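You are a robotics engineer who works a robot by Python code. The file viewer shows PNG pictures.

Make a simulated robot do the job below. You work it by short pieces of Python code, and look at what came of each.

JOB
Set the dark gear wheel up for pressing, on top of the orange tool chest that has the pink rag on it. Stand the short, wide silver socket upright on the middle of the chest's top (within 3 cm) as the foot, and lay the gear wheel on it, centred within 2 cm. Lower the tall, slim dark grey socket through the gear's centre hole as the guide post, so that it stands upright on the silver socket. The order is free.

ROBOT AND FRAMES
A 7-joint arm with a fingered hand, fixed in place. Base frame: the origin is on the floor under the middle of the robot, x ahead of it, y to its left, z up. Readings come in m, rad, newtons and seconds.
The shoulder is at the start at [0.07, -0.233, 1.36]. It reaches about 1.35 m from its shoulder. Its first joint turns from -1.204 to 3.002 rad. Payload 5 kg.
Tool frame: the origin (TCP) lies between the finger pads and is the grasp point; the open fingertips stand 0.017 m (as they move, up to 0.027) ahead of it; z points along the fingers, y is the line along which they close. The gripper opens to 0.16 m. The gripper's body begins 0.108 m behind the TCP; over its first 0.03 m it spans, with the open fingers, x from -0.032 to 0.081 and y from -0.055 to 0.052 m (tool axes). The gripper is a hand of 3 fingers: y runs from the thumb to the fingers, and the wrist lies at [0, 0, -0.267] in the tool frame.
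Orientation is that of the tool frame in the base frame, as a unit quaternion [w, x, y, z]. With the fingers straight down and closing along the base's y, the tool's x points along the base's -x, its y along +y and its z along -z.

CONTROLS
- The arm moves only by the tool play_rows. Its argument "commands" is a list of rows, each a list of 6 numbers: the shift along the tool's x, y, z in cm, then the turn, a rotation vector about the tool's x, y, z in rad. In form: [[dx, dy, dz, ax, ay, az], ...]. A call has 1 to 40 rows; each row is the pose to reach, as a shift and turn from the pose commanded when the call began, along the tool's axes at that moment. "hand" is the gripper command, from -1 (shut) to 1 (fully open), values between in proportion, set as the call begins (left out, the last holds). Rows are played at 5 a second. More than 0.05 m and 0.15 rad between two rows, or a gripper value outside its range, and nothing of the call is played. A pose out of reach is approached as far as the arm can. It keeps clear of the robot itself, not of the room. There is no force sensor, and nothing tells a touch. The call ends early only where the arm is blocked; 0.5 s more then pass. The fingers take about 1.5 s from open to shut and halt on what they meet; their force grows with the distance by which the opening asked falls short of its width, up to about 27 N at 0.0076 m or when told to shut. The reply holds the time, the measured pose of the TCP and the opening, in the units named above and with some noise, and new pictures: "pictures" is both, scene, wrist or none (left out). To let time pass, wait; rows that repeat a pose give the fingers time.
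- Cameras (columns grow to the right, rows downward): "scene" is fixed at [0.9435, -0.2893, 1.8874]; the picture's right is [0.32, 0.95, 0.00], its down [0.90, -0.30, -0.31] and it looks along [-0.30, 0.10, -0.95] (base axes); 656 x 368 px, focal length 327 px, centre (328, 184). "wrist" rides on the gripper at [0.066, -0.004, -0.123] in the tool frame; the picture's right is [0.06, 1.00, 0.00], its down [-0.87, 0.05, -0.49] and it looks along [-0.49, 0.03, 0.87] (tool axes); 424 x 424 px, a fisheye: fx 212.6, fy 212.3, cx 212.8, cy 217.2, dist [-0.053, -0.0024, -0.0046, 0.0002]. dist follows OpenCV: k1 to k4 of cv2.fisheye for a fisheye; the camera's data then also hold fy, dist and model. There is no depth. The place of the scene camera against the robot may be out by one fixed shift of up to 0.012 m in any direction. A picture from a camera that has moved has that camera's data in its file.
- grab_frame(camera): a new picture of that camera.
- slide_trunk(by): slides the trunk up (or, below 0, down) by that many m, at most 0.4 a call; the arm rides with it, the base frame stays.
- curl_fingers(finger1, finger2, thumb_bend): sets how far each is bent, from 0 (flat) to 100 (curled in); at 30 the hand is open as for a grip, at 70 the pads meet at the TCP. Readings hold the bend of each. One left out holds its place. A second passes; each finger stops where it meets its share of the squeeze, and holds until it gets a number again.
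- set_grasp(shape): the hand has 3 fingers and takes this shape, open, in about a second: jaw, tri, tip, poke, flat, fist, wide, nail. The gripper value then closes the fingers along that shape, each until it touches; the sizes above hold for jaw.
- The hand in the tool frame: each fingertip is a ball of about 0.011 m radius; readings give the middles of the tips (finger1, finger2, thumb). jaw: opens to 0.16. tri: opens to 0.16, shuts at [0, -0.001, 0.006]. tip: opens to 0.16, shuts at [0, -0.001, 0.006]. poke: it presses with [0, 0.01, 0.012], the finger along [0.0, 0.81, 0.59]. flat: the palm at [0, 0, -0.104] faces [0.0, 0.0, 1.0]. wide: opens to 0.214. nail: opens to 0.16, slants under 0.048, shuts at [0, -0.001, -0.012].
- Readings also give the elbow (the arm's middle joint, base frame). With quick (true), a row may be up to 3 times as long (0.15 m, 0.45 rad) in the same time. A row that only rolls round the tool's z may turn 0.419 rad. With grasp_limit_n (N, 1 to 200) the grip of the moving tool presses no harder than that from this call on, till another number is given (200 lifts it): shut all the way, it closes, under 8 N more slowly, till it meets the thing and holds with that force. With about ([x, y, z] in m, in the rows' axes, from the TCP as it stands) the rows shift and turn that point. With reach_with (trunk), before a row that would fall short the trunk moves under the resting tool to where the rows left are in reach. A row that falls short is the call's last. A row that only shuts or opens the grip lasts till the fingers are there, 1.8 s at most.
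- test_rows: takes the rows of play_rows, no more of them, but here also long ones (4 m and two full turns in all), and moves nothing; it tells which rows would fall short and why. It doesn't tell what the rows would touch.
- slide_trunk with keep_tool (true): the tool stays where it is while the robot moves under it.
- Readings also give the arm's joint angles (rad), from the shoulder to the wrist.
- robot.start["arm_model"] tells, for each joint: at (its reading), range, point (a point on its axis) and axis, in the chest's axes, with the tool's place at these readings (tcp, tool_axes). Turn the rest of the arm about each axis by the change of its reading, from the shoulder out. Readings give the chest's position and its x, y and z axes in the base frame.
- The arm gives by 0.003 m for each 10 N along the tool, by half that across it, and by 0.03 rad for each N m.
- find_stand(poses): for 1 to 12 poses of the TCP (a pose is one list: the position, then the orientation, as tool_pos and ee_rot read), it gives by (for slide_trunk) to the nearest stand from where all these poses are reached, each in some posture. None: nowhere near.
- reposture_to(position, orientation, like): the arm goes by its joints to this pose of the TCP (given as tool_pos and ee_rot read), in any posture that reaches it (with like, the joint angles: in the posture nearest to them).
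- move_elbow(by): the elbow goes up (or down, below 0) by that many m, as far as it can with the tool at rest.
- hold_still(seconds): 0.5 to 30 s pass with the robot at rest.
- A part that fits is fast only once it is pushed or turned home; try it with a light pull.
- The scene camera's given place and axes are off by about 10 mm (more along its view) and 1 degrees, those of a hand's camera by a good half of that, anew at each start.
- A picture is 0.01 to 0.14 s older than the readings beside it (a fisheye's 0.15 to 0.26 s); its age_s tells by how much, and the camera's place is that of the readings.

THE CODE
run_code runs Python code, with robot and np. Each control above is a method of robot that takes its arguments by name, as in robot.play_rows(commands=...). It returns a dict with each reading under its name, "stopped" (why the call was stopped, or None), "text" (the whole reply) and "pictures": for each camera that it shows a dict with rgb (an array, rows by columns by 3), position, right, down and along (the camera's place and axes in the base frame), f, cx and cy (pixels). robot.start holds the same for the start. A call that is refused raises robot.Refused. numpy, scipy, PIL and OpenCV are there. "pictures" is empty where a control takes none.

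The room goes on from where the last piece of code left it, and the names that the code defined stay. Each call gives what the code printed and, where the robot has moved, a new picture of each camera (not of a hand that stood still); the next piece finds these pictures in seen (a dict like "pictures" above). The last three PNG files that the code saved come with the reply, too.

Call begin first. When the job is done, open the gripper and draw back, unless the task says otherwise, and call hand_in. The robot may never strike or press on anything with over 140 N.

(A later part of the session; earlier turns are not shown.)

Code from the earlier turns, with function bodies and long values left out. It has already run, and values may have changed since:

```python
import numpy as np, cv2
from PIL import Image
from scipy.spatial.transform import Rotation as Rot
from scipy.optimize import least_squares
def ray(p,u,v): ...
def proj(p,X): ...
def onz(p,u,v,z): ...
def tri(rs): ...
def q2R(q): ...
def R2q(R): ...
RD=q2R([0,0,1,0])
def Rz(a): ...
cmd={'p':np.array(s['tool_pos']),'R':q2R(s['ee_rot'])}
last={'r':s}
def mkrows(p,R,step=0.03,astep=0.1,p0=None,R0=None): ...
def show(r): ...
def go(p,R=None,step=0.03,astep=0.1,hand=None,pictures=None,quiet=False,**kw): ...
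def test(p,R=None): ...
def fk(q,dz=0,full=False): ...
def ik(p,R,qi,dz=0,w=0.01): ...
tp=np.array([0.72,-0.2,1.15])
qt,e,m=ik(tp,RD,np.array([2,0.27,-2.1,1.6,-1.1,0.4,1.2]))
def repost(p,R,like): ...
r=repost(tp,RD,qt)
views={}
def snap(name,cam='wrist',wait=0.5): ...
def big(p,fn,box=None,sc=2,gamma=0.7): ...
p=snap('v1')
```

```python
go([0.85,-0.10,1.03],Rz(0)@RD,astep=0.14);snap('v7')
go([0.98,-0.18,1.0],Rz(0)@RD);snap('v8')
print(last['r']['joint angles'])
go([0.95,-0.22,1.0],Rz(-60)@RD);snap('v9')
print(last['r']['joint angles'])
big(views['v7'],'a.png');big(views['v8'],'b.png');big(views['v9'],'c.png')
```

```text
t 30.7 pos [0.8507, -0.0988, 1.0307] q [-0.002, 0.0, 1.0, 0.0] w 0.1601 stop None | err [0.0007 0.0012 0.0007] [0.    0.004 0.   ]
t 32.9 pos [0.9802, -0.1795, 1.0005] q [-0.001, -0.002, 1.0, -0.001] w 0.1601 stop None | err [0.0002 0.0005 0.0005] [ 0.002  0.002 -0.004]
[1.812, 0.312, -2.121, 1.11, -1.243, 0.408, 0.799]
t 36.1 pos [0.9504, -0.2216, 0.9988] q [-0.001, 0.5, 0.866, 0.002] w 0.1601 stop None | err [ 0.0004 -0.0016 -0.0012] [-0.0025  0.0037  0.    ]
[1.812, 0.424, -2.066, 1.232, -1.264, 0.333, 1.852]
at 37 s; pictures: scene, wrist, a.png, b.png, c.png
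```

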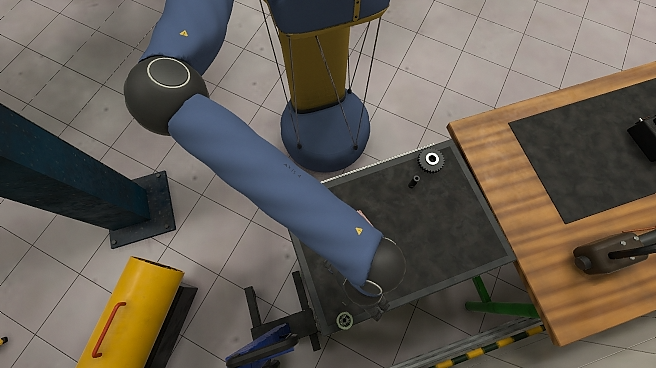

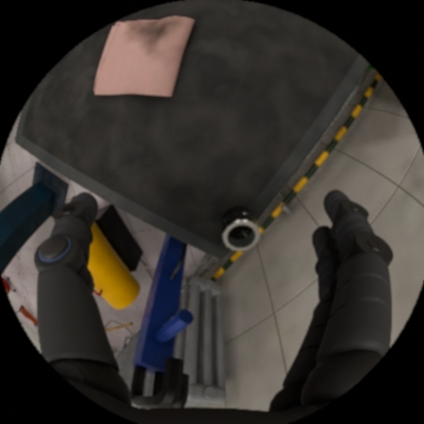

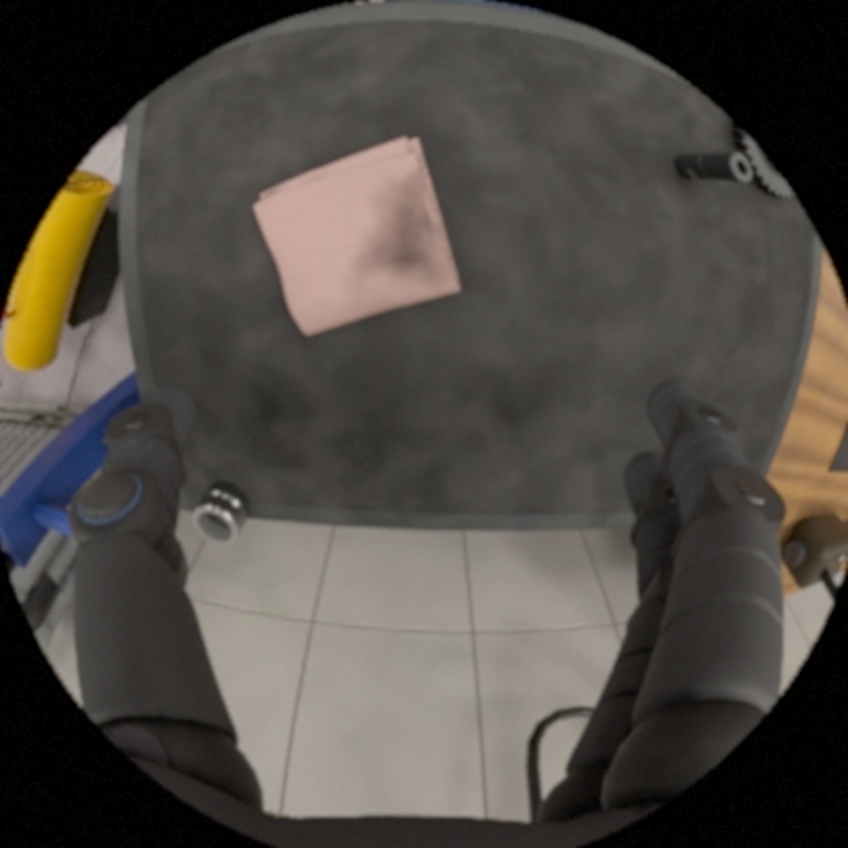

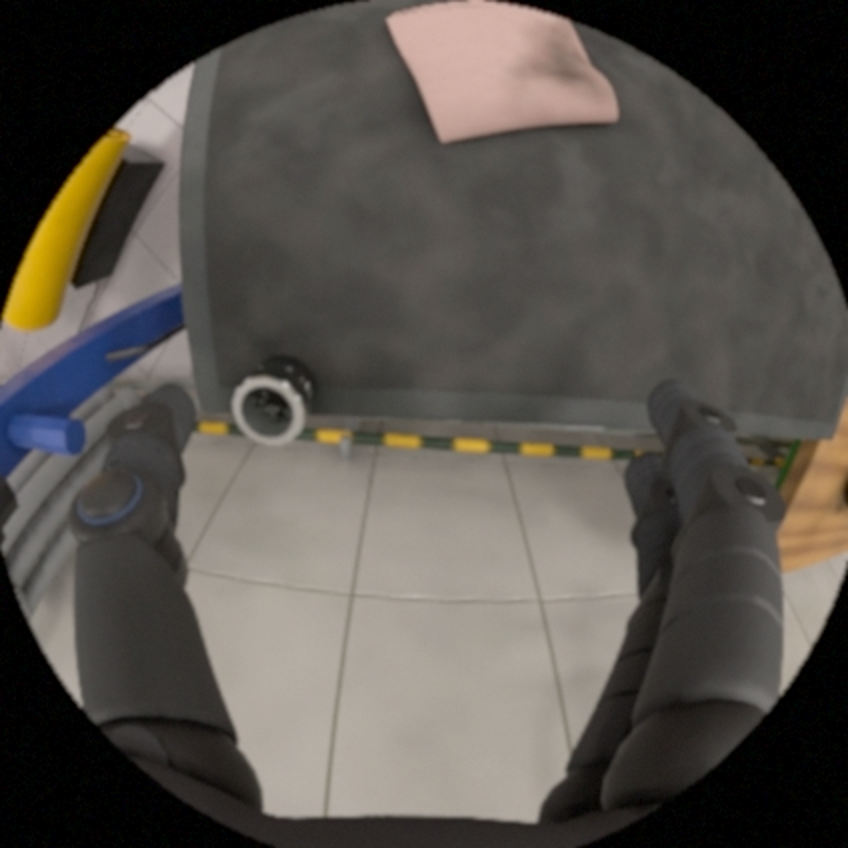

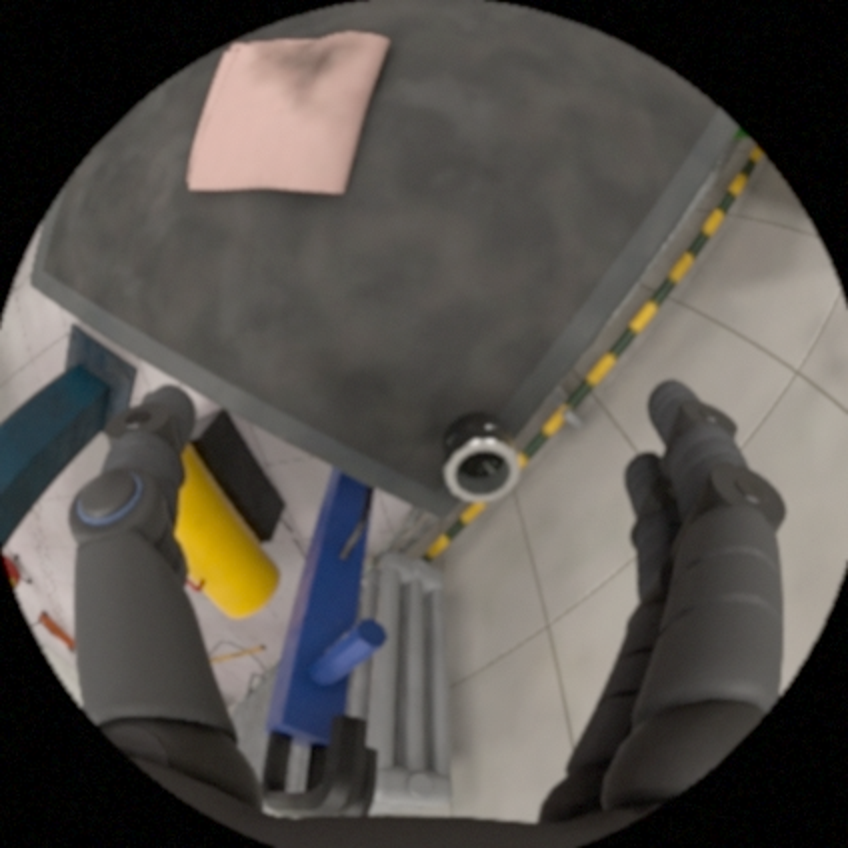

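```python
obs={
'v1':dict(hub=(757,284),dark=(717,327),sil=(351,544),A=(402,340),B=(516,300),C=(535,404),D=(437,427),c1=(271,174),c4=(302,534),m1=(290,192)),
'v2':dict(hub=(657,212),dark=(568,260),sil=(205,527),A=(215,317),B=(321,262),C=(355,375),D=(257,404),c1=(118,180),bn=(734,152),bf=(590,626),m2=(714,211)),
'v3':dict(hub=(500,237),dark=(339,331),A=(86,387),B=(151,339),c1=(20,272),m2=(613,217),bn=(659,136),bf=(511,673)),
'v4':dict(hub=(509,353),dark=(425,191),m2=(526,452),c2=(549,473),bn=(599,487),bf=(16,441)),
'v5':dict(hub=(300,314),dark=(467,224),m2=(203,350),c1=(820,403),A=(793,232),C=(681,111)),
'v6':dict(hub=(415,543),dark=(465,470),c3=(61,326),C=(523,139),B=(647,236),A=(702,131),D=(592,46),bn=(399,614),c2=(374,596),m2=(373,580)),
'v7':dict(dark=(742,167),sil=(217,523),A=(253,207),B=(418,137),C=(461,290),D=(307,335)),
'v8':dict(sil=(270,409),A=(387,18),C=(619,121),D=(443,143),c3=(833,438)),
'v9':dict(sil=(482,469),A=(188,189),C=(389,38),D=(344,194),c1=(31,283),c4=(443,517),m1=(47,274)),
}
def corr(p,x):
    M=np.stack([p['right'],p['down'],p['along']],1)
    U,_,Vt=np.linalg.svd(M);M=U@Vt
    M2=M@Rot.from_rotvec(x[3:6]).as_matrix()
    q=dict(p);q['position']=p['position']+M@x[:3];q['right'],q['down'],q['along']=M2.T
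    return q
def ba(obs,prior=True,perview=False):
    names=sorted({k for o in obs.values() for k in o})
    X0=np.array([tri([ray(views[v],o[k][0]/2-.5,o[k][1]/2-.5) for v,o in obs.items() if k in o])[0] for k in names])
    vs=list(obs)
    def res(z):
        x=z[:6];X=z[6:6+3*len(names)].reshape(-1,3);pv=z[6+3*len(names):].reshape(-1,6);out=[]
        for i,(v,o) in enumerate(obs.items()):
            p=corr(views[v],x+pv[i])
            for k,uv in o.items():
                w=1/0.4 if k in('hub','dark','sil') else 1/0.9
                out+=list(w*(proj(p,X[names.index(k)])[0]-(np.array(uv)/2-.5)))
        return np.r_[out,x[:3]/0.005,x[3:]/0.012,(pv[:,:3]/0.0007).ravel(),(pv[:,3:]/0.002).ravel()]
    r=least_squares(res,np.r_[np.zeros(6),X0.ravel(),np.zeros(6*len(vs))],loss='soft_l1')
    cov=np.linalg.inv(r.jac.T@r.jac);sd=np.sqrt(np.diag(cov))
    print('x',r.x[:6],'sd',sd[:6],'rms',np.sqrt(np.mean(r.fun**2)))
    X=r.x[6:6+3*len(names)].reshape(-1,3)
    for i,k in enumerate(names): print(k,X[i],sd[6+3*i:9+3*i],'uncal',X0[i])
    return r.x[:6],dict(zip(names,X)),dict(zip(vs,r.x[6+3*len(names):].reshape(-1,6)))
HX,PT,PV=ba(obs)
print(PV)
```

```text
x [ 0.0024 -0.0003 -0.0002 -0.0167  0.0028 -0.0068] sd [0.0006 0.0026 0.0044 0.0034 0.0021 0.0024] rms 0.6190780632581905
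A [ 0.7742 -0.2155  0.8847] [0.0011 0.001  0.0053] uncal [ 0.7701 -0.2174  0.8829]
B [ 0.7281 -0.1109  0.877 ] [0.0009 0.001  0.0055] uncal [ 0.7241 -0.1143  0.8709]
C [ 0.8303 -0.0757  0.8868] [0.0008 0.0008 0.0053] uncal [ 0.8281 -0.0769  0.8859]
D [ 0.868  -0.1767  0.8828] [0.0009 0.0009 0.0055] uncal [ 0.8644 -0.179   0.8809]
bf [1.2977 0.3244 0.8409] [0.0196 0.0084 0.0125] uncal [1.2843 0.3121 0.8388]
bn [0.509  0.329  0.8345] [0.0038 0.0049 0.0082] uncal [0.4941 0.3494 0.804 ]
c1 [ 0.6101 -0.3527  0.8744] [0.0019 0.0024 0.0058] uncal [ 0.6075 -0.3506  0.8759]
c2 [0.5812 0.2949 0.8637] [0.0045 0.0061 0.0092] uncal [0.5801 0.3029 0.8464]
c3 [1.0259 0.2978 0.8744] [0.0042 0.0078 0.0082] uncal [1.0252 0.2847 0.8803]
c4 [ 1.0512 -0.3406  0.8702] [0.0043 0.0044 0.0085] uncal [ 1.0523 -0.3486  0.8552]
dark [0.7029 0.082  0.9458] [0.0005 0.0005 0.0051] uncal [0.7023 0.0816 0.9422]
hub [0.6422 0.1784 0.8986] [0.0007 0.0008 0.0053] uncal [0.6408 0.1815 0.8885]
m1 [ 0.6296 -0.3364  0.8681] [0.0024 0.003  0.0065] uncal [ 0.6217 -0.3366  0.8659]
m2 [0.6097 0.2692 0.8724] [0.0017 0.0029 0.0067] uncal [0.606  0.2802 0.8517]
sil [ 1.0292 -0.2691  0.9052] [0.0019 0.0016 0.0058] uncal [ 1.028  -0.2751  0.8952]
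{'v1': array([-0.0003,  0.    , -0.    , -0.0001, -0.0007, -0.0004]), 'v2': array([ 0.0001,  0.0003, -0.0002, -0.0008,  0.0002,  0.0001]), 'v3': array([ 0.    ,  0.0002, -0.0001,  0.0002, -0.0005,  0.0003]), 'v4': array([-0.0002, -0.0001, -0.0001,  0.0002, -0.0004, -0.    ]), 'v5': array([-0.    , -0.0002,  0.    ,  0.0008,  0.0012, -0.0008]), 'v6': array([ 0.0003,  0.0007, -0.    , -0.0012,  0.0004,  0.0001]), 'v7': array([ 0.    , -0.0001,  0.0005, -0.0001, -0.0001, -0.    ]), 'v8': array([-0.0002, -0.0003, -0.0001,  0.0005, -0.0004, -0.    ]), 'v9': array([ 0.0002, -0.0003,  0.0002,  0.0001,  0.0005,  0.0005])}
at 37 s; pictures: none, as the robot has not moved
```

```python
def Rx(a): return Rot.from_euler('x',a,degrees=True).as_matrix()
def Ry(a): return Rot.from_euler('y',a,degrees=True).as_matrix()
go([0.85,-0.08,1.04],Rz(30)@RD,astep=0.14)
# tilt so that the camera looks sideways at the gear
R=Rz(125)@RD@Ry(-25)
print(R[:,2]); test([0.76,0.03,1.02],R)
R2=Rz(90)@RD@Ry(25); print(R2[:,2]); test([0.68,0.14,1.02],R2)
```

```text
t 39.3 pos [0.8497, -0.0803, 1.0404] q [0.002, -0.258, 0.966, -0.001] w 0.1601 stop None | err [-0.0003 -0.0003  0.0004] [ 0.003  -0.0033  0.0016]
[-0.2424  0.3462 -0.9063]
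every row is in reach
fingertips at the last pose, as now bent (base frame): [[0.693, -0.031, 1.008], [0.677, -0.008, 1.021], [0.834, 0.085, 1.015]]
[-0.     -0.4226 -0.9063]
every row is in reach
fingertips at the last pose, as now bent (base frame): [[0.59, 0.124, 1.021], [0.59, 0.151, 1.008], [0.772, 0.138, 1.015]]
at 39 s; pictures: scene, wrist
```

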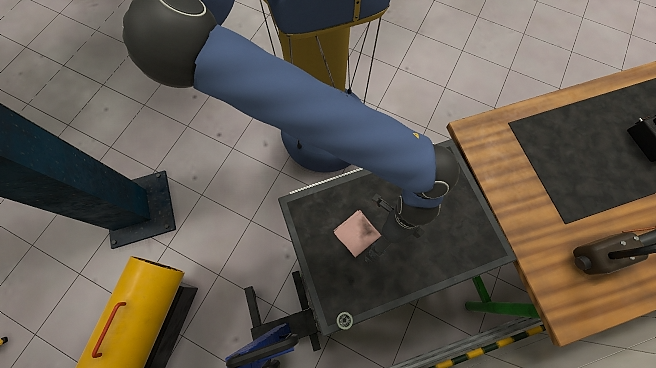

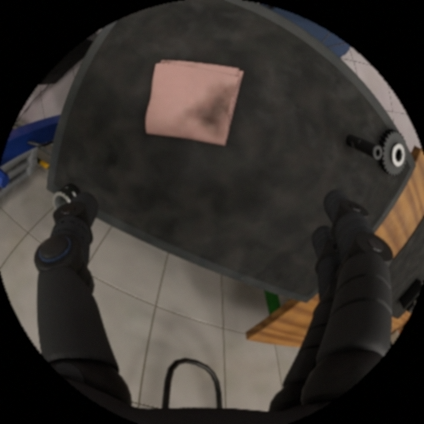

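```python
go([0.68,0.14,1.03],Rz(90)@RD@Ry(22),astep=0.14);snap('v10')
R=Rz(60)@RD@Ry(-45);test([0.59,0.05,1.02],R)
go([0.59,0.05,1.02],R,astep=0.12);snap('v11');print(last['r']['joint angles'],last['r']['elbow'])
big(views['v10'],'a.png');big(views['v11'],'b.png')
```

```text
t 42.4 pos [0.6791, 0.1416, 1.0299] q [-0.134, -0.694, 0.695, -0.135] w 0.1601 stop None | err [-0.0009  0.0016 -0.0001] [ 0.0011 -0.0014  0.0017]
every row is in reach
fingertips at the last pose, as now bent (base frame): [[0.509, 0.089, 1.005], [0.52, 0.108, 1.026], [0.672, 0.007, 1.016]]
t 45.7 pos [0.5896, 0.0501, 1.0199] q [0.332, -0.462, 0.801, 0.19] w 0.1601 stop None | err [-0.0004  0.0001 -0.0001] [ 0.003   0.0009 -0.0004]
[1.792, 0.691, -2.08, 2.402, -0.459, -0.522, 0.335] [0.5139, -0.5655, 1.4437]
at 46 s; pictures: scene, wrist, a.png, b.png
```

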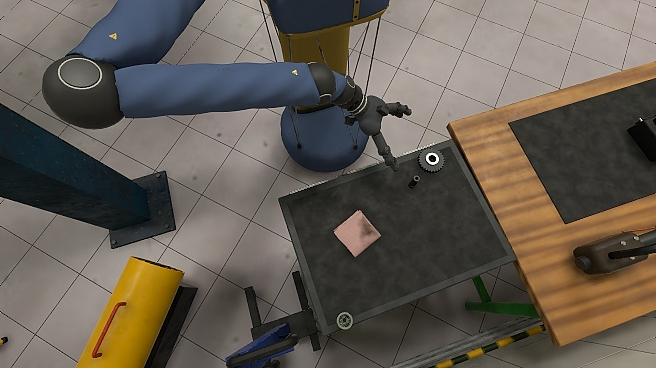

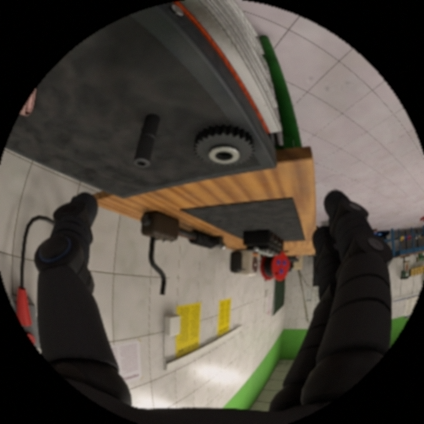

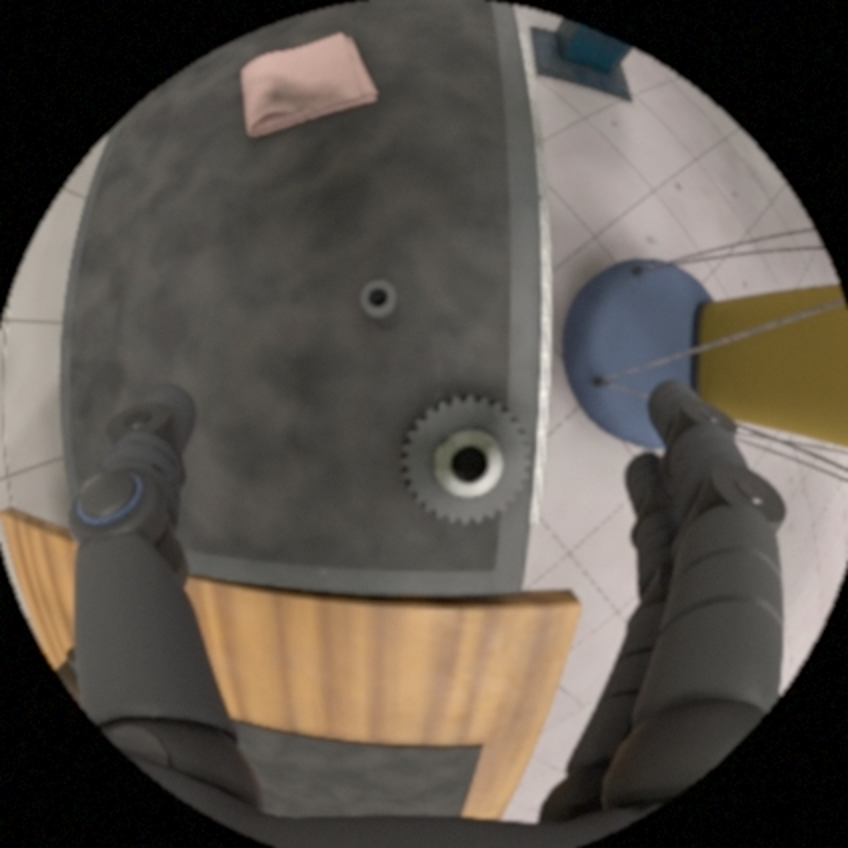

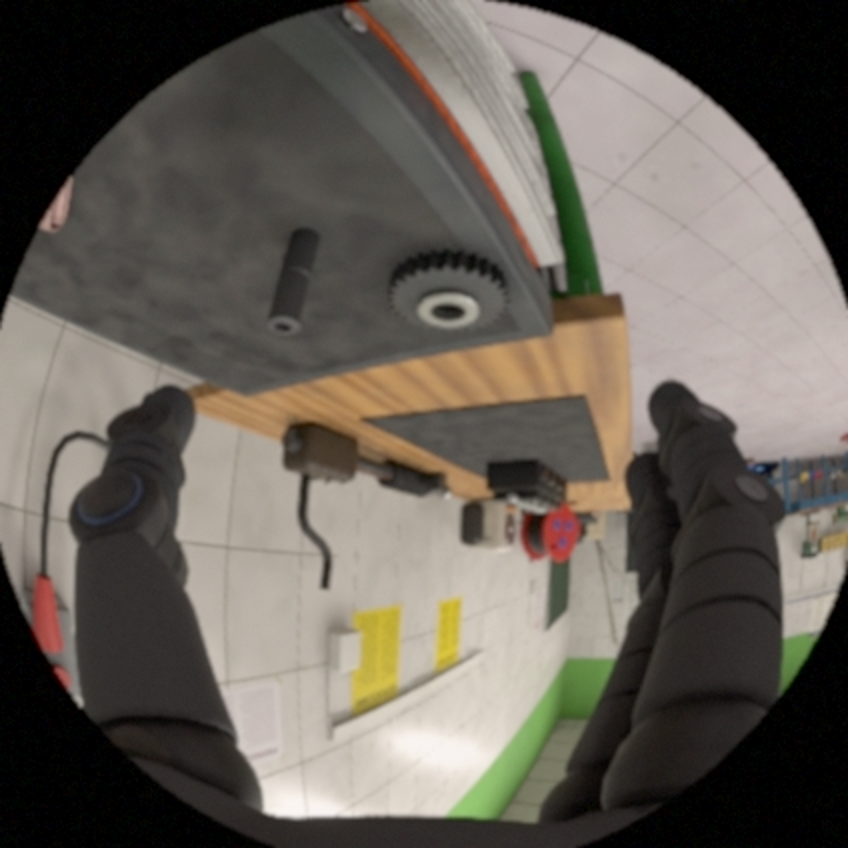

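```python
R=Rz(40)@RD@Ry(-45);test([0.57,0.11,0.95],R)
go([0.57,0.11,1.0],R);go([0.57,0.11,0.95],R);snap('v12');print(last['r']['joint angles'],last['r']['elbow'])
big(views['v12'],'a.png');big(views['v12'],'b.png',(60,100,300,240),5);big(views['v11'],'c.png',(110,90,290,190),6)
```

```text
every row is in reach
fingertips at the last pose, as now bent (base frame): [[0.507, 0.175, 0.935], [0.524, 0.188, 0.956], [0.632, 0.042, 0.946]]
t 48.2 pos [0.5688, 0.1117, 0.9988] q [0.36, -0.318, 0.867, 0.131] w 0.1601 stop None | err [-0.0012  0.0017 -0.0012] [-0.0017 -0.0011 -0.0043]
t 49.2 pos [0.569, 0.1088, 0.9503] q [0.361, -0.317, 0.867, 0.13] w 0.1601 stop None | err [-0.001  -0.0012  0.0003] [ 0.0014 -0.0024 -0.0035]
[1.691, 0.337, -2.103, 2.384, -0.731, -0.993, 0.995] [0.609, -0.3913, 1.4059]
at 50 s; pictures: scene, wrist, a.png, b.png, c.png
```

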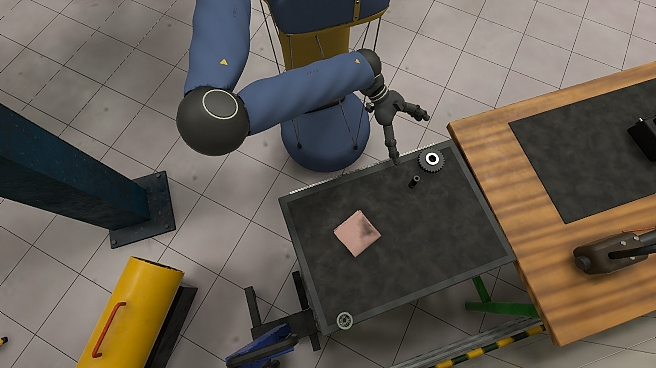

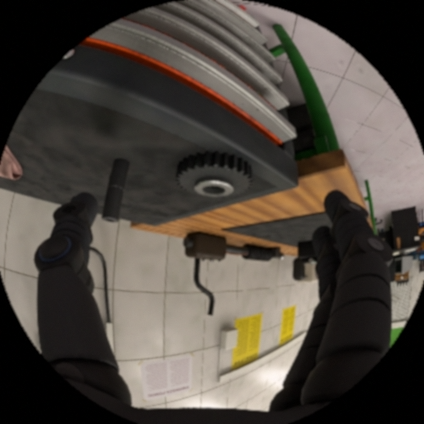

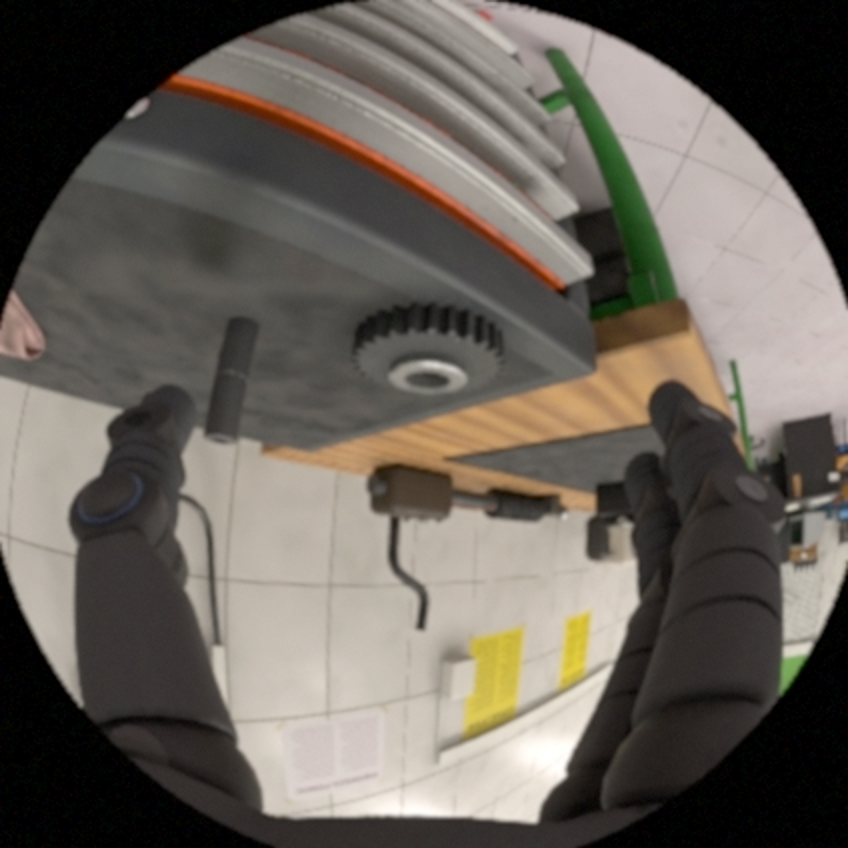

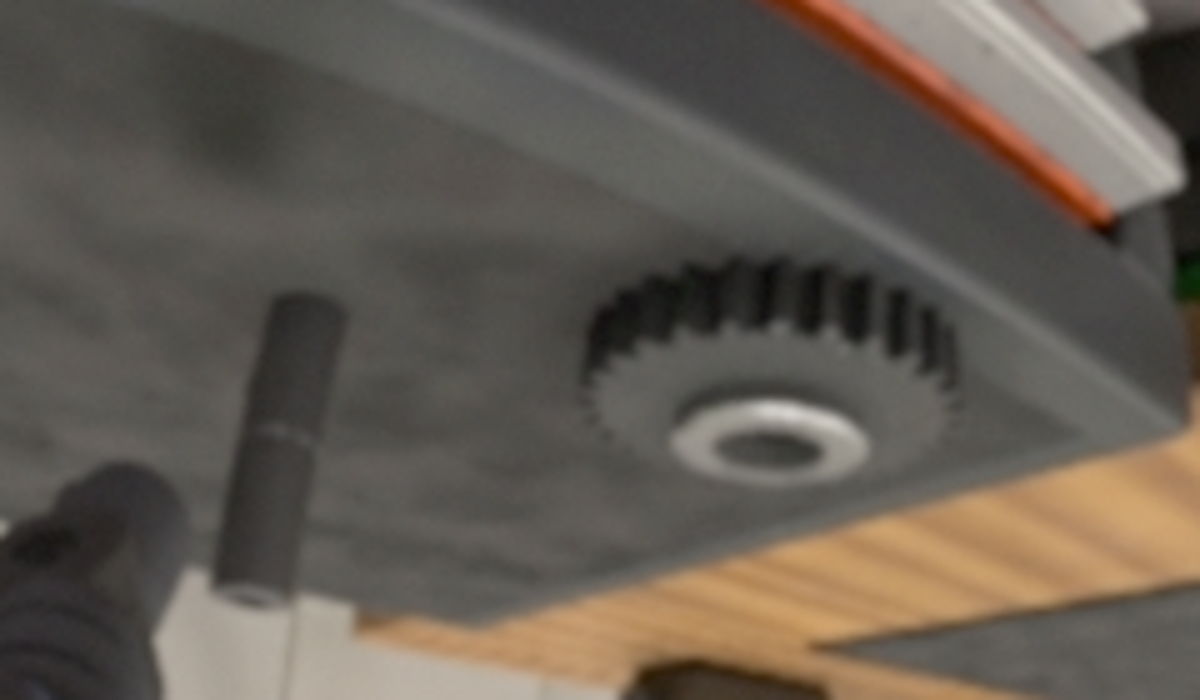

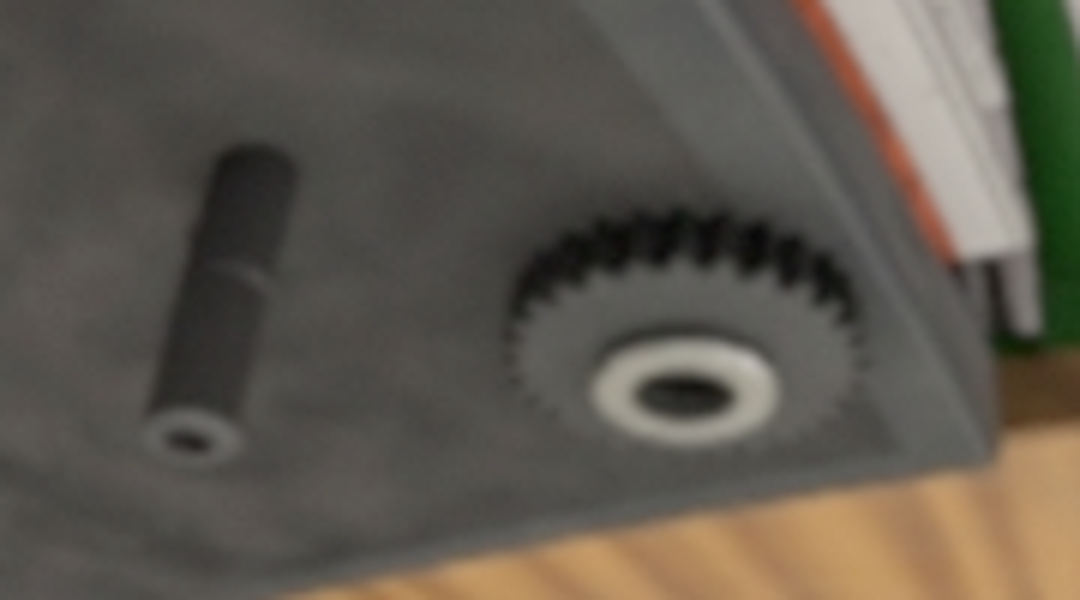

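```python
go([0.57,0.11,1.03]);go([0.70,0.05,1.05],Rz(40)@RD)
obs['v10']=dict(hub=(469,464),dark=(378,298),m2=(495,570),c2=(521,592),bn=(580,601),C=(249,137),B=(378,98),A=(344,33),D=(241,67))
obs['v11']=dict(hub=(2*(110+685/6),2*(90+391/6)),dark=(2*(110+190/6),2*(90+438/6)),m2=(2*(110+905/6),2*(90+455/6)),c2=(2*(110+990/6),2*(90+460/6)),c3=(245,394),bn=(624,316))
obs['v12']=dict(hub=(2*(60+769/5),2*(100+444/5)),dark=(2*(60+252/5),2*(100+597/5)),m2=(2*(60+1085/5),2*(100+436/5)),c2=(2*(60+1180/5),2*(100+430/5)),c3=(2*(60+483/5),2*(100+627/5)),bf=(261,454),bn=(690,327))
HX,PT,PV=ba(obs)
```

```text
t 50.8 pos [0.5683, 0.1099, 1.0293] q [0.36, -0.317, 0.867, 0.131] w 0.1601 stop None | err [-0.0017 -0.0001 -0.0007] [-0.001  -0.0013 -0.0025]
t 52.9 pos [0.7002, 0.0503, 1.0508] q [0.002, -0.343, 0.939, 0.001] w 0.1601 stop None | err [0.0002 0.0003 0.0008] [-0.0005 -0.0044 -0.0023]
x [ 0.0024 -0.0043  0.0068 -0.0169  0.0027 -0.0065] sd [0.0006 0.0011 0.0013 0.0028 0.002  0.0021] rms 0.6337305696105012
A [ 0.7738 -0.2156  0.8762] [0.001  0.0009 0.0021] uncal [ 0.7705 -0.2171  0.8842]
B [ 0.7279 -0.111   0.8697] [0.0008 0.0009 0.0023] uncal [ 0.725  -0.1142  0.8747]
C [ 0.8302 -0.0755  0.8782] [0.0007 0.0008 0.0022] uncal [ 0.8286 -0.0769  0.8868]
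D [ 0.8678 -0.1768  0.8754] [0.0009 0.0008 0.0025] uncal [ 0.8643 -0.1785  0.8863]
bf [1.2973 0.323  0.8334] [0.0111 0.0049 0.0059] uncal [1.3059 0.3187 0.8256]
bn [0.5112 0.326  0.8294] [0.0015 0.0023 0.0022] uncal [0.5079 0.3322 0.8244]
c1 [ 0.6099 -0.3526  0.8664] [0.0018 0.0023 0.0032] uncal [ 0.6075 -0.3506  0.8759]
c2 [0.5864 0.2886 0.8632] [0.0014 0.002  0.0018] uncal [0.588  0.2926 0.8588]
c3 [1.0285 0.3029 0.8617] [0.003  0.0039 0.0033] uncal [1.0338 0.2999 0.8607]
c4 [ 1.051  -0.3406  0.8622] [0.0043 0.0044 0.0068] uncal [ 1.0523 -0.3486  0.8552]
dark [0.703  0.0819 0.9383] [0.0004 0.0004 0.0012] uncal [0.7032 0.0803 0.941 ]
hub [0.6421 0.1786 0.8903] [0.0006 0.0006 0.0012] uncal [0.6424 0.1797 0.8896]
m1 [ 0.6294 -0.3363  0.8601] [0.0023 0.003  0.0043] uncal [ 0.6217 -0.3366  0.8659]
m2 [0.6101 0.2685 0.8661] [0.001  0.0015 0.0017] uncal [0.6105 0.2727 0.8622]
sil [ 1.0291 -0.2692  0.8971] [0.0018 0.0015 0.0031] uncal [ 1.028  -0.2751  0.8952]
at 53 s; pictures: scene, wrist
```

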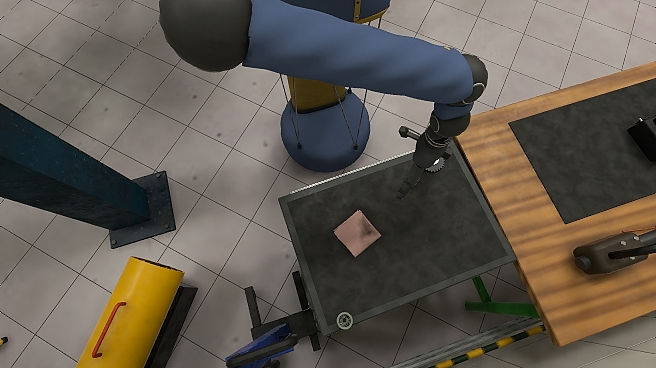

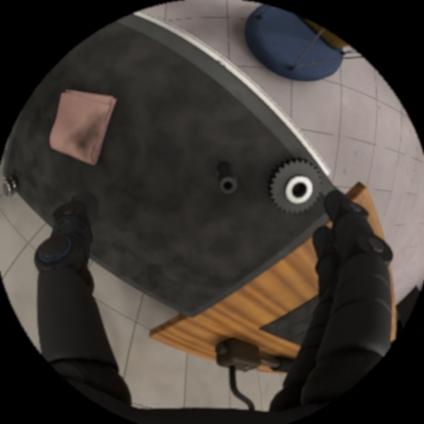

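```python
def cam(v): 
    p=views[v] if isinstance(v,str) else v
    return corr(p,HX+(PV.get(v,0) if isinstance(v,str) else 0))
def rect(p,c,half=0.05,n=400,e1=(0,1,0),e2=(1,0,0),gamma=0.7,grid=0.01):
    g=(np.arange(n)+.5)/n*2*half-half
    U,V=np.meshgrid(g,g); X=np.array(c)+U[...,None]*np.array(e1)+V[...,None]*np.array(e2)
    uv=proj(p,X.reshape(-1,3)).reshape(n,n,2).astype(np.float32)
    im=cv2.remap(p['rgb'],uv[...,0],uv[...,1],cv2.INTER_CUBIC)
    im=(255*(im/255.)**gamma).astype(np.uint8)
    if grid:
        for t in np.arange(-int(half/grid+1e-6),int(half/grid+1e-6)+1)*grid:
            k=int(round((t+half)/(2*half)*n-.5))
            for t2 in np.arange(-int(half/grid+1e-6),int(half/grid+1e-6)+1)*grid:
                k2=int(round((t2+half)/(2*half)*n-.5))
                cv2.circle(im,(k,k2),1,(255,0,0) if (abs(t)>1e-9 and abs(t2)>1e-9) else (0,255,0),-1)
    return im
def radial(p,c,rmax=0.05,dr=0.0005):
    rs=np.arange(0,rmax,dr);a=np.linspace(0,2*np.pi,90,endpoint=False)
    X=np.array(c)+rs[:,None,None]*np.stack([np.cos(a),np.sin(a),0*a],1)[None]
    uv=proj(p,X.reshape(-1,3)).reshape(len(rs),-1,2).astype(np.float32)
    g=cv2.remap(p['rgb'].astype(np.float32).mean(2),uv[...,0],uv[...,1],cv2.INTER_CUBIC)
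    return rs,g.mean(1)
row1=np.hstack([rect(cam(v),PT['hub']) for v in ['v3','v4','v5']])
row2=np.hstack([rect(cam(v),PT['dark'],0.025) for v in ['v3','v4','v5']])
row3=np.hstack([rect(cam(v),PT['sil'],0.04) for v in ['v7','v8','v9']])
Image.fromarray(np.vstack([row1,row2,row3])).save('a.png')
for v in ['v4','v5']:
    rs,g=radial(cam(v),PT['hub'],0.03);print(v,[(round(r*1000,1),int(x)) for r,x in zip(rs,g)][14:])
for v in ['v4']:
    rs,g=radial(cam(v),PT['dark'],0.016);print(v,[(round(r*1000,1),int(x)) for r,x in zip(rs,g)])
def side(v,c,half=0.05):
    p=cam(v);d=np.array(c)-p['position'];d[2]=0;d/=np.linalg.norm(d)
    return rect(p,c,half,500,e1=np.cross(d,[0,0,1]),e2=(0,0,-1))
Image.fromarray(np.hstack([side('v12',[*PT['dark'][:2],0.9]),side('v12',[*PT['hub'][:2],0.88]),side('v7',[*PT['sil'][:2],0.88])])).save('b.png')
```

```text
v4 [(np.float64(7.0), 8), (np.float64(7.5), 8), (np.float64(8.0), 7), (np.float64(8.5), 7), (np.float64(9.0), 9), (np.float64(9.5), 12), (np.float64(10.0), 18), (np.float64(10.5), 28), (np.float64(11.0), 40), (np.float64(11.5), 56), (np.float64(12.0), 74), (np.float64(12.5), 93), (np.float64(13.0), 112), (np.float64(13.5), 131), (np.float64(14.0), 148), (np.float64(14.5), 162), (np.float64(15.0), 173), (np.float64(15.5), 180), (np.float64(16.0), 186), (np.float64(16.5), 189), (np.float64(17.0), 190), (np.float64(17.5), 191), (np.float64(18.0), 191), (np.float64(18.5), 191), (np.float64(19.0), 190), (np.float64(19.5), 186), (np.float64(20.0), 181), (np.float64(20.5), 172), (np.float64(21.0), 161), (np.float64(21.5), 147), (np.float64(22.0), 131), (np.float64(22.5), 115), (np.float64(23.0), 100), (np.float64(23.5), 88), (np.float64(24.0), 79), (np.float64(24.5), 73), (np.float64(25.0), 70), (np.float64(25.5), 69), (np.float64(26.0), 69),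 (np.float64(26.5), 70), (np.float64(27.0), 71), (np.float64(27.5), 72), (np.float64(28.0), 73), (np.float64(28.5), 73), (np.float64(29.0), 74), (np.float64(29.5), 75)]
v5 [(np.float64(7.0), 16), (np.float64(7.5), 15), (np.float64(8.0), 14), (np.float64(8.5), 14), (np.float64(9.0), 15), (np.float64(9.5), 18), (np.float64(10.0), 25), (np.float64(10.5), 36), (np.float64(11.0), 50), (np.float64(11.5), 70), (np.float64(12.0), 92), (np.float64(12.5), 116), (np.float64(13.0), 140), (np.float64(13.5), 163), (np.float64(14.0), 182), (np.float64(14.5), 198), (np.float64(15.0), 210), (np.float64(15.5), 218), (np.float64(16.0), 222), (np.float64(16.5), 225), (np.float64(17.0), 226), (np.float64(17.5), 227), (np.float64(18.0), 226), (np.float64(18.5), 226), (np.float64(19.0), 224), (np.float64(19.5), 220), (np.float64(20.0), 213), (np.float64(20.5), 202), (np.float64(21.0), 188), (np.float64(21.5), 171), (np.float64(22.0), 151), (np.float64(22.5), 131), (np.float64(23.0), 113), (np.float64(23.5), 98), (np.float64(24.0), 88), (np.float64(24.5), 82), (np.float64(25.0), 79), (np.float64(25.5), 78), (np.float64(26.0), 79), (np.float64(26.5), 79), (np.float64(27.0), 80), (np.float64(27.5), 81), (np.float64(28.0), 81), (np.float64(28.5), 82), (np.float64(29.0), 82), (np.float64(29.5), 82)]
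v4 [(np.float64(0.0), 5), (np.float64(0.5), 5), (np.float64(1.0), 4), (np.float64(1.5), 4), (np.float64(2.0), 5), (np.float64(2.5), 6), (np.float64(3.0), 8), (np.float64(3.5), 13), (np.float64(4.0), 23), (np.float64(4.5), 35), (np.float64(5.0), 48), (np.float64(5.5), 60), (np.float64(6.0), 69), (np.float64(6.5), 76), (np.float64(7.0), 79), (np.float64(7.5), 80), (np.float64(8.0), 79), (np.float64(8.5), 75), (np.float64(9.0), 70), (np.float64(9.5), 63), (np.float64(10.0), 55), (np.float64(10.5), 48), (np.float64(11.0), 44), (np.float64(11.5), 41), (np.float64(12.0), 40), (np.float64(12.5), 40), (np.float64(13.0), 40), (np.float64(13.5), 40), (np.float64(14.0), 41), (np.float64(14.5), 41), (np.float64(15.0), 42), (np.float64(15.5), 42)]
at 53 s; pictures: a.png, b.png
```

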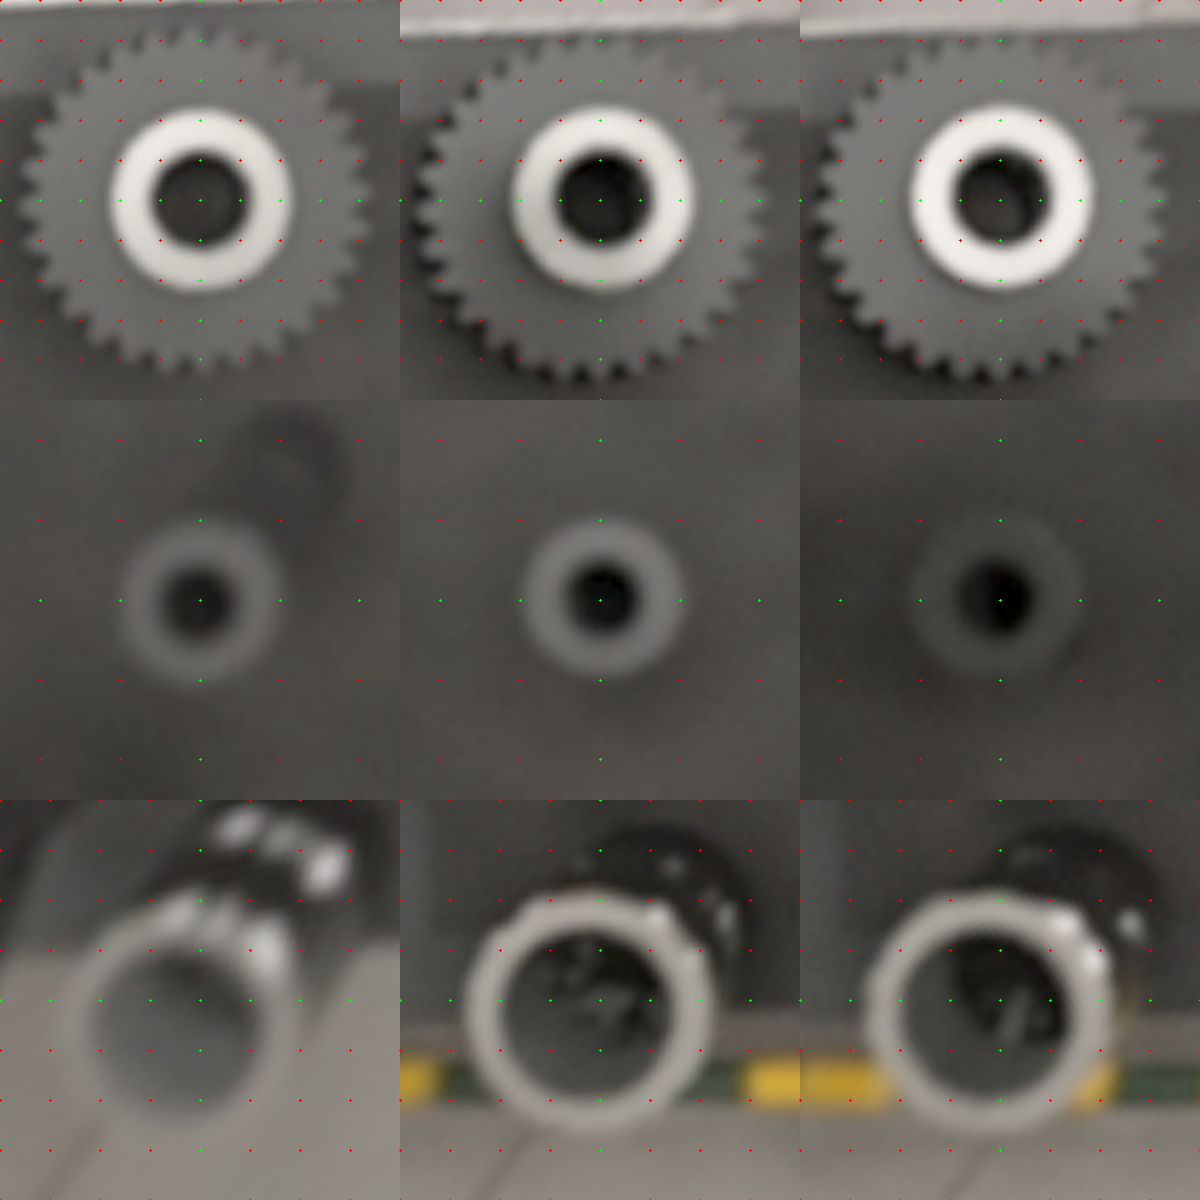

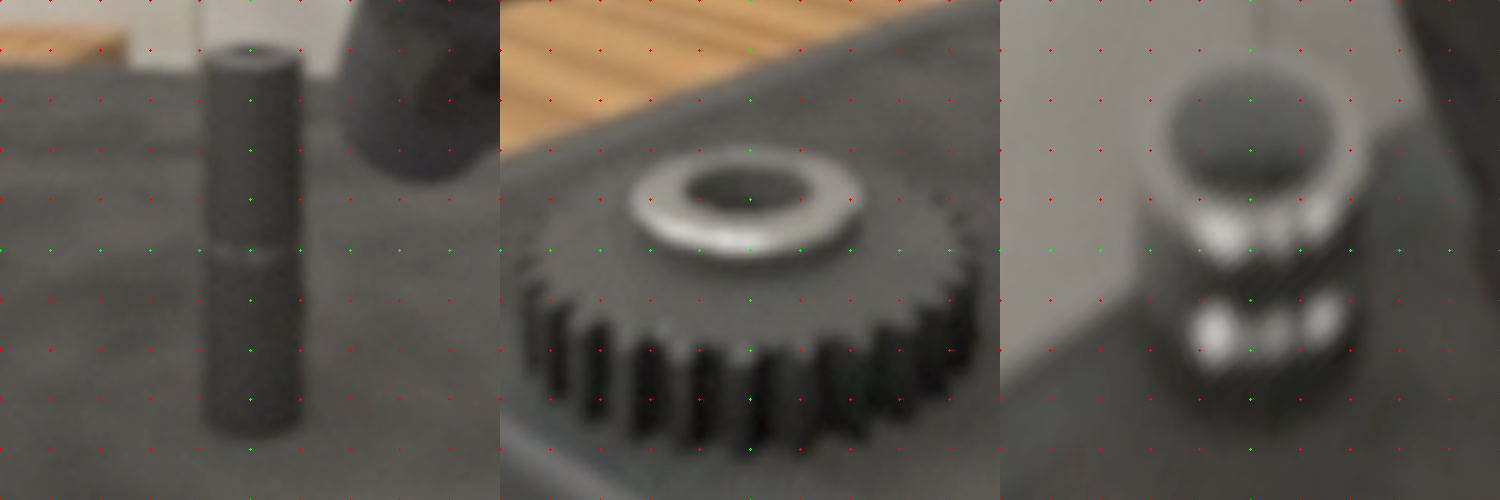

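```python
def grip(h,n=2,**kw):
    r=robot.play_rows(commands=[[0,0,0,0,0,0]]*n,hand=float(h),**kw);last['r']=r
    print('hand',round(h,3),'w',r['grip_width'],'bend',r['bend'],'tips',r['fingertips'],'pos',r['tool_pos'],r['stopped'])
    return r
go([0.80,0.0,1.03],Rz(0)@RD)
for h in [0.5,0.15,-0.1,-0.42,-0.6,-0.75,-1]:
    grip(h); snap('jaw%g'%h)
big(views['jaw-0.75'],'a.png');big(views['jaw0.15'],'b.png')
```

```text
t 54.9 pos [0.7987, 0.0019, 1.031] q [-0.003, 0.001, 1.0, 0.002] w 0.1601 stop None | err [-0.0013  0.0019  0.001 ] [-0.004  0.006  0.002]
hand 0.5 w 0.1177 bend [40.0, 40.0, 41.0] tips [[0.0145, 0.0698, 0.0065], [-0.0152, 0.07, 0.0055], [0.0002, -0.0719, 0.0054]] pos [0.7986, 0.0, 1.0306] None
hand 0.15 w 0.0916 bend [47.0, 47.0, 47.0] tips [[0.0147, 0.056, 0.0056], [-0.0146, 0.0555, 0.0065], [-0.0002, -0.0578, 0.0052]] pos [0.7986, 0.0, 1.0306] None
hand -0.1 w 0.0722 bend [52.0, 52.0, 52.0] tips [[0.0149, 0.0463, 0.0059], [-0.0151, 0.0467, 0.0058], [0.0003, -0.0481, 0.0047]] pos [0.7986, 0.0001, 1.0306] None
hand -0.42 w 0.046 bend [59.0, 59.0, 59.0] tips [[0.015, 0.0337, 0.0062], [-0.0163, 0.0339, 0.006], [-0.0001, -0.0351, 0.0045]] pos [0.7986, 0.0001, 1.0306] None
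hand -0.6 w 0.0315 bend [62.0, 62.0, 62.0] tips [[0.0157, 0.0271, 0.0069], [-0.0156, 0.0273, 0.0061], [0.0004, -0.0281, 0.0057]] pos [0.7986, 0.0, 1.0306] None
hand -0.75 w 0.0192 bend [66.0, 66.0, 65.0] tips [[0.0153, 0.0179, 0.006], [-0.0151, 0.0185, 0.0065], [0.0009, -0.0199, 0.0043]] pos [0.7986, 0.0, 1.0306] None
hand -1 w 0.0 bend [72.0, 72.0, 71.0] tips [[0.0152, 0.0043, 0.0057], [-0.015, 0.0039, 0.0054], [0.0003, -0.0061, 0.0034]] pos [0.7986, 0.0001, 1.0306] None
at 68 s; pictures: scene, wrist, a.png, b.png
```

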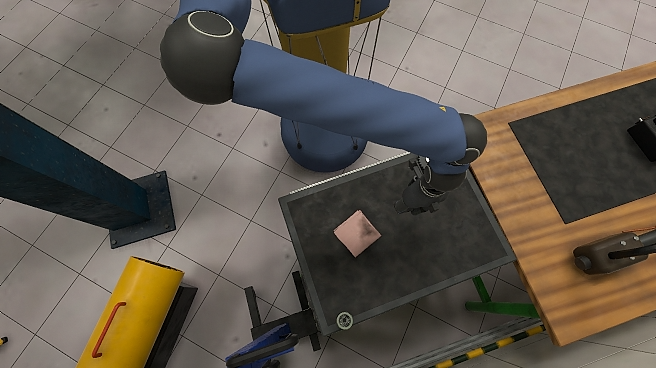

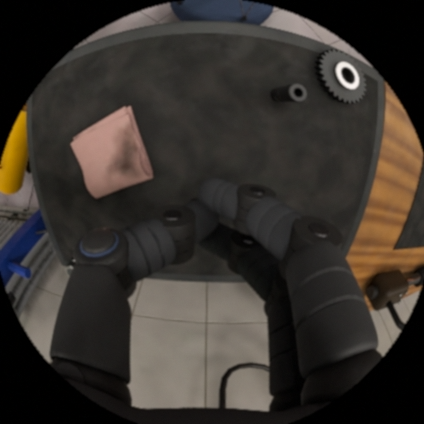

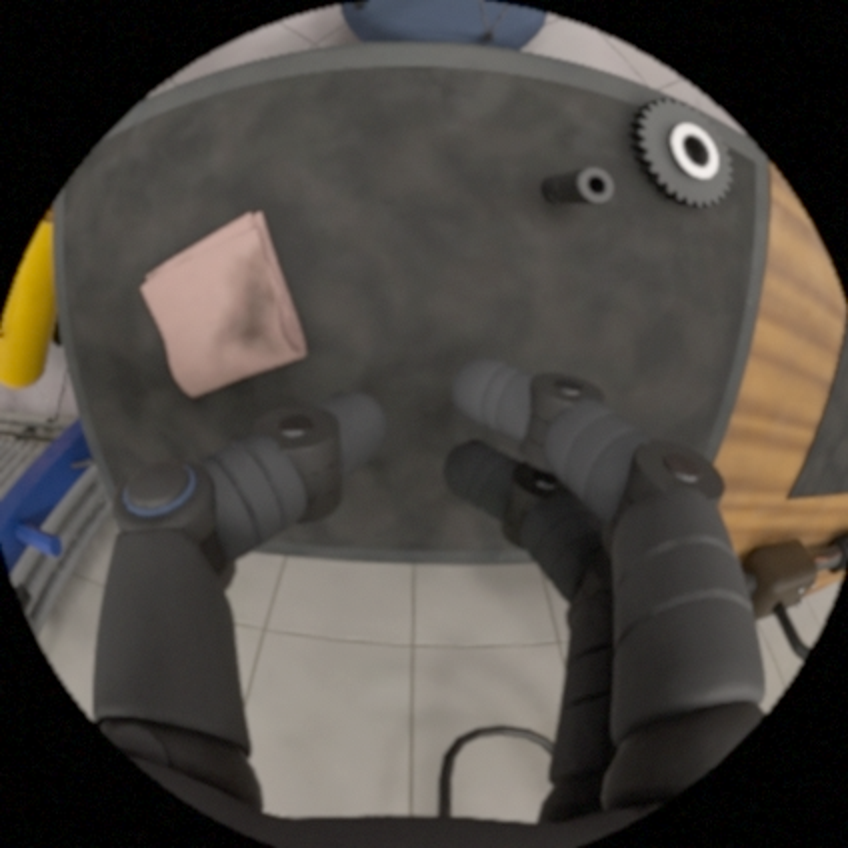

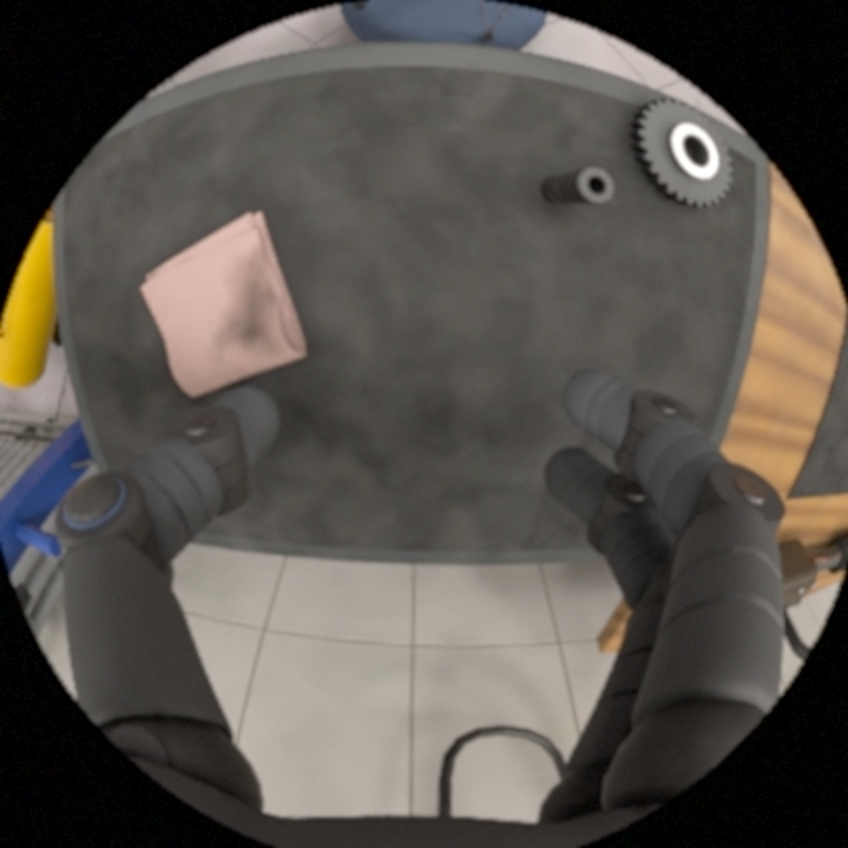

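```python
Ms=[];ts=[]
for v,p in views.items():
    M=np.stack([p['right'],p['down'],p['along']],1)
    Ms.append(Rot.from_matrix(p['cR'].T@M)); ts.append(p['cR'].T@(p['position']-p['cp']))
print(np.mean(ts,0),np.std(ts,0))
for v in ['jaw0.5','jaw0.15','jaw-0.1','jaw-0.6']: print(views[v]['position'],views[v]['along'])
MC=Rot.concatenate(Ms).mean().as_matrix(); print(MC.T)
TC=np.array([0.066,-0.004,-0.123])
def toolcam(p):
    q=dict(p);q['position']=TC.copy();q['right'],q['down'],q['along']=MC.T
    return corr(q,HX)
def ballov(p,tips,fn,box=(100,150,340,280),sc=5):
    tc=toolcam(p)
    a=(255*(p['rgb']/255.)**0.55).astype(np.uint8); im=np.array(Image.fromarray(a).crop(box).resize(((box[2]-box[0])*sc,(box[3]-box[1])*sc),Image.BICUBIC))
    for t in tips:
        d=np.array(t)-tc['position'];d/=np.linalg.norm(d);e1=np.cross(d,[0,1,0.1]);e1/=np.linalg.norm(e1);e2=np.cross(d,e1)
        an=np.linspace(0,2*np.pi,30)
        uv=proj(tc,np.array(t)+0.011*(np.cos(an)[:,None]*e1+np.sin(an)[:,None]*e2))
        for u,v in uv: cv2.circle(im,(int((u+.5-box[0])*sc),int((v+.5-box[1])*sc)),1,(255,0,0),-1)
    Image.fromarray(im).save(fn)
ballov(views['jaw-0.75'],[[0.015,0.0182,0.006],[-0.015,0.0182,0.006],[0,-0.0199,0.0048]],'a.png')
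ballov(views['jaw0.15'],[[0.015,0.056,0.006],[-0.015,0.056,0.006],[0,-0.0578,0.005]],'b.png')
```

```text
[ 0.0663 -0.0037 -0.1236] [0.0006 0.0005 0.0008]
[ 0.734  -0.0035  1.1534] [ 0.4869  0.0335 -0.8728]
[ 0.7339 -0.0035  1.1534] [ 0.4868  0.0335 -0.8728]
[ 0.7339 -0.0035  1.1534] [ 0.4869  0.0335 -0.8728]
[ 0.7339 -0.0035  1.1534] [ 0.4869  0.0335 -0.8728]
[[ 0.063   0.998  -0.0013]
 [-0.8703  0.0543 -0.4895]
 [-0.4884  0.032   0.872 ]]
at 68 s; pictures: a.png, b.png
```

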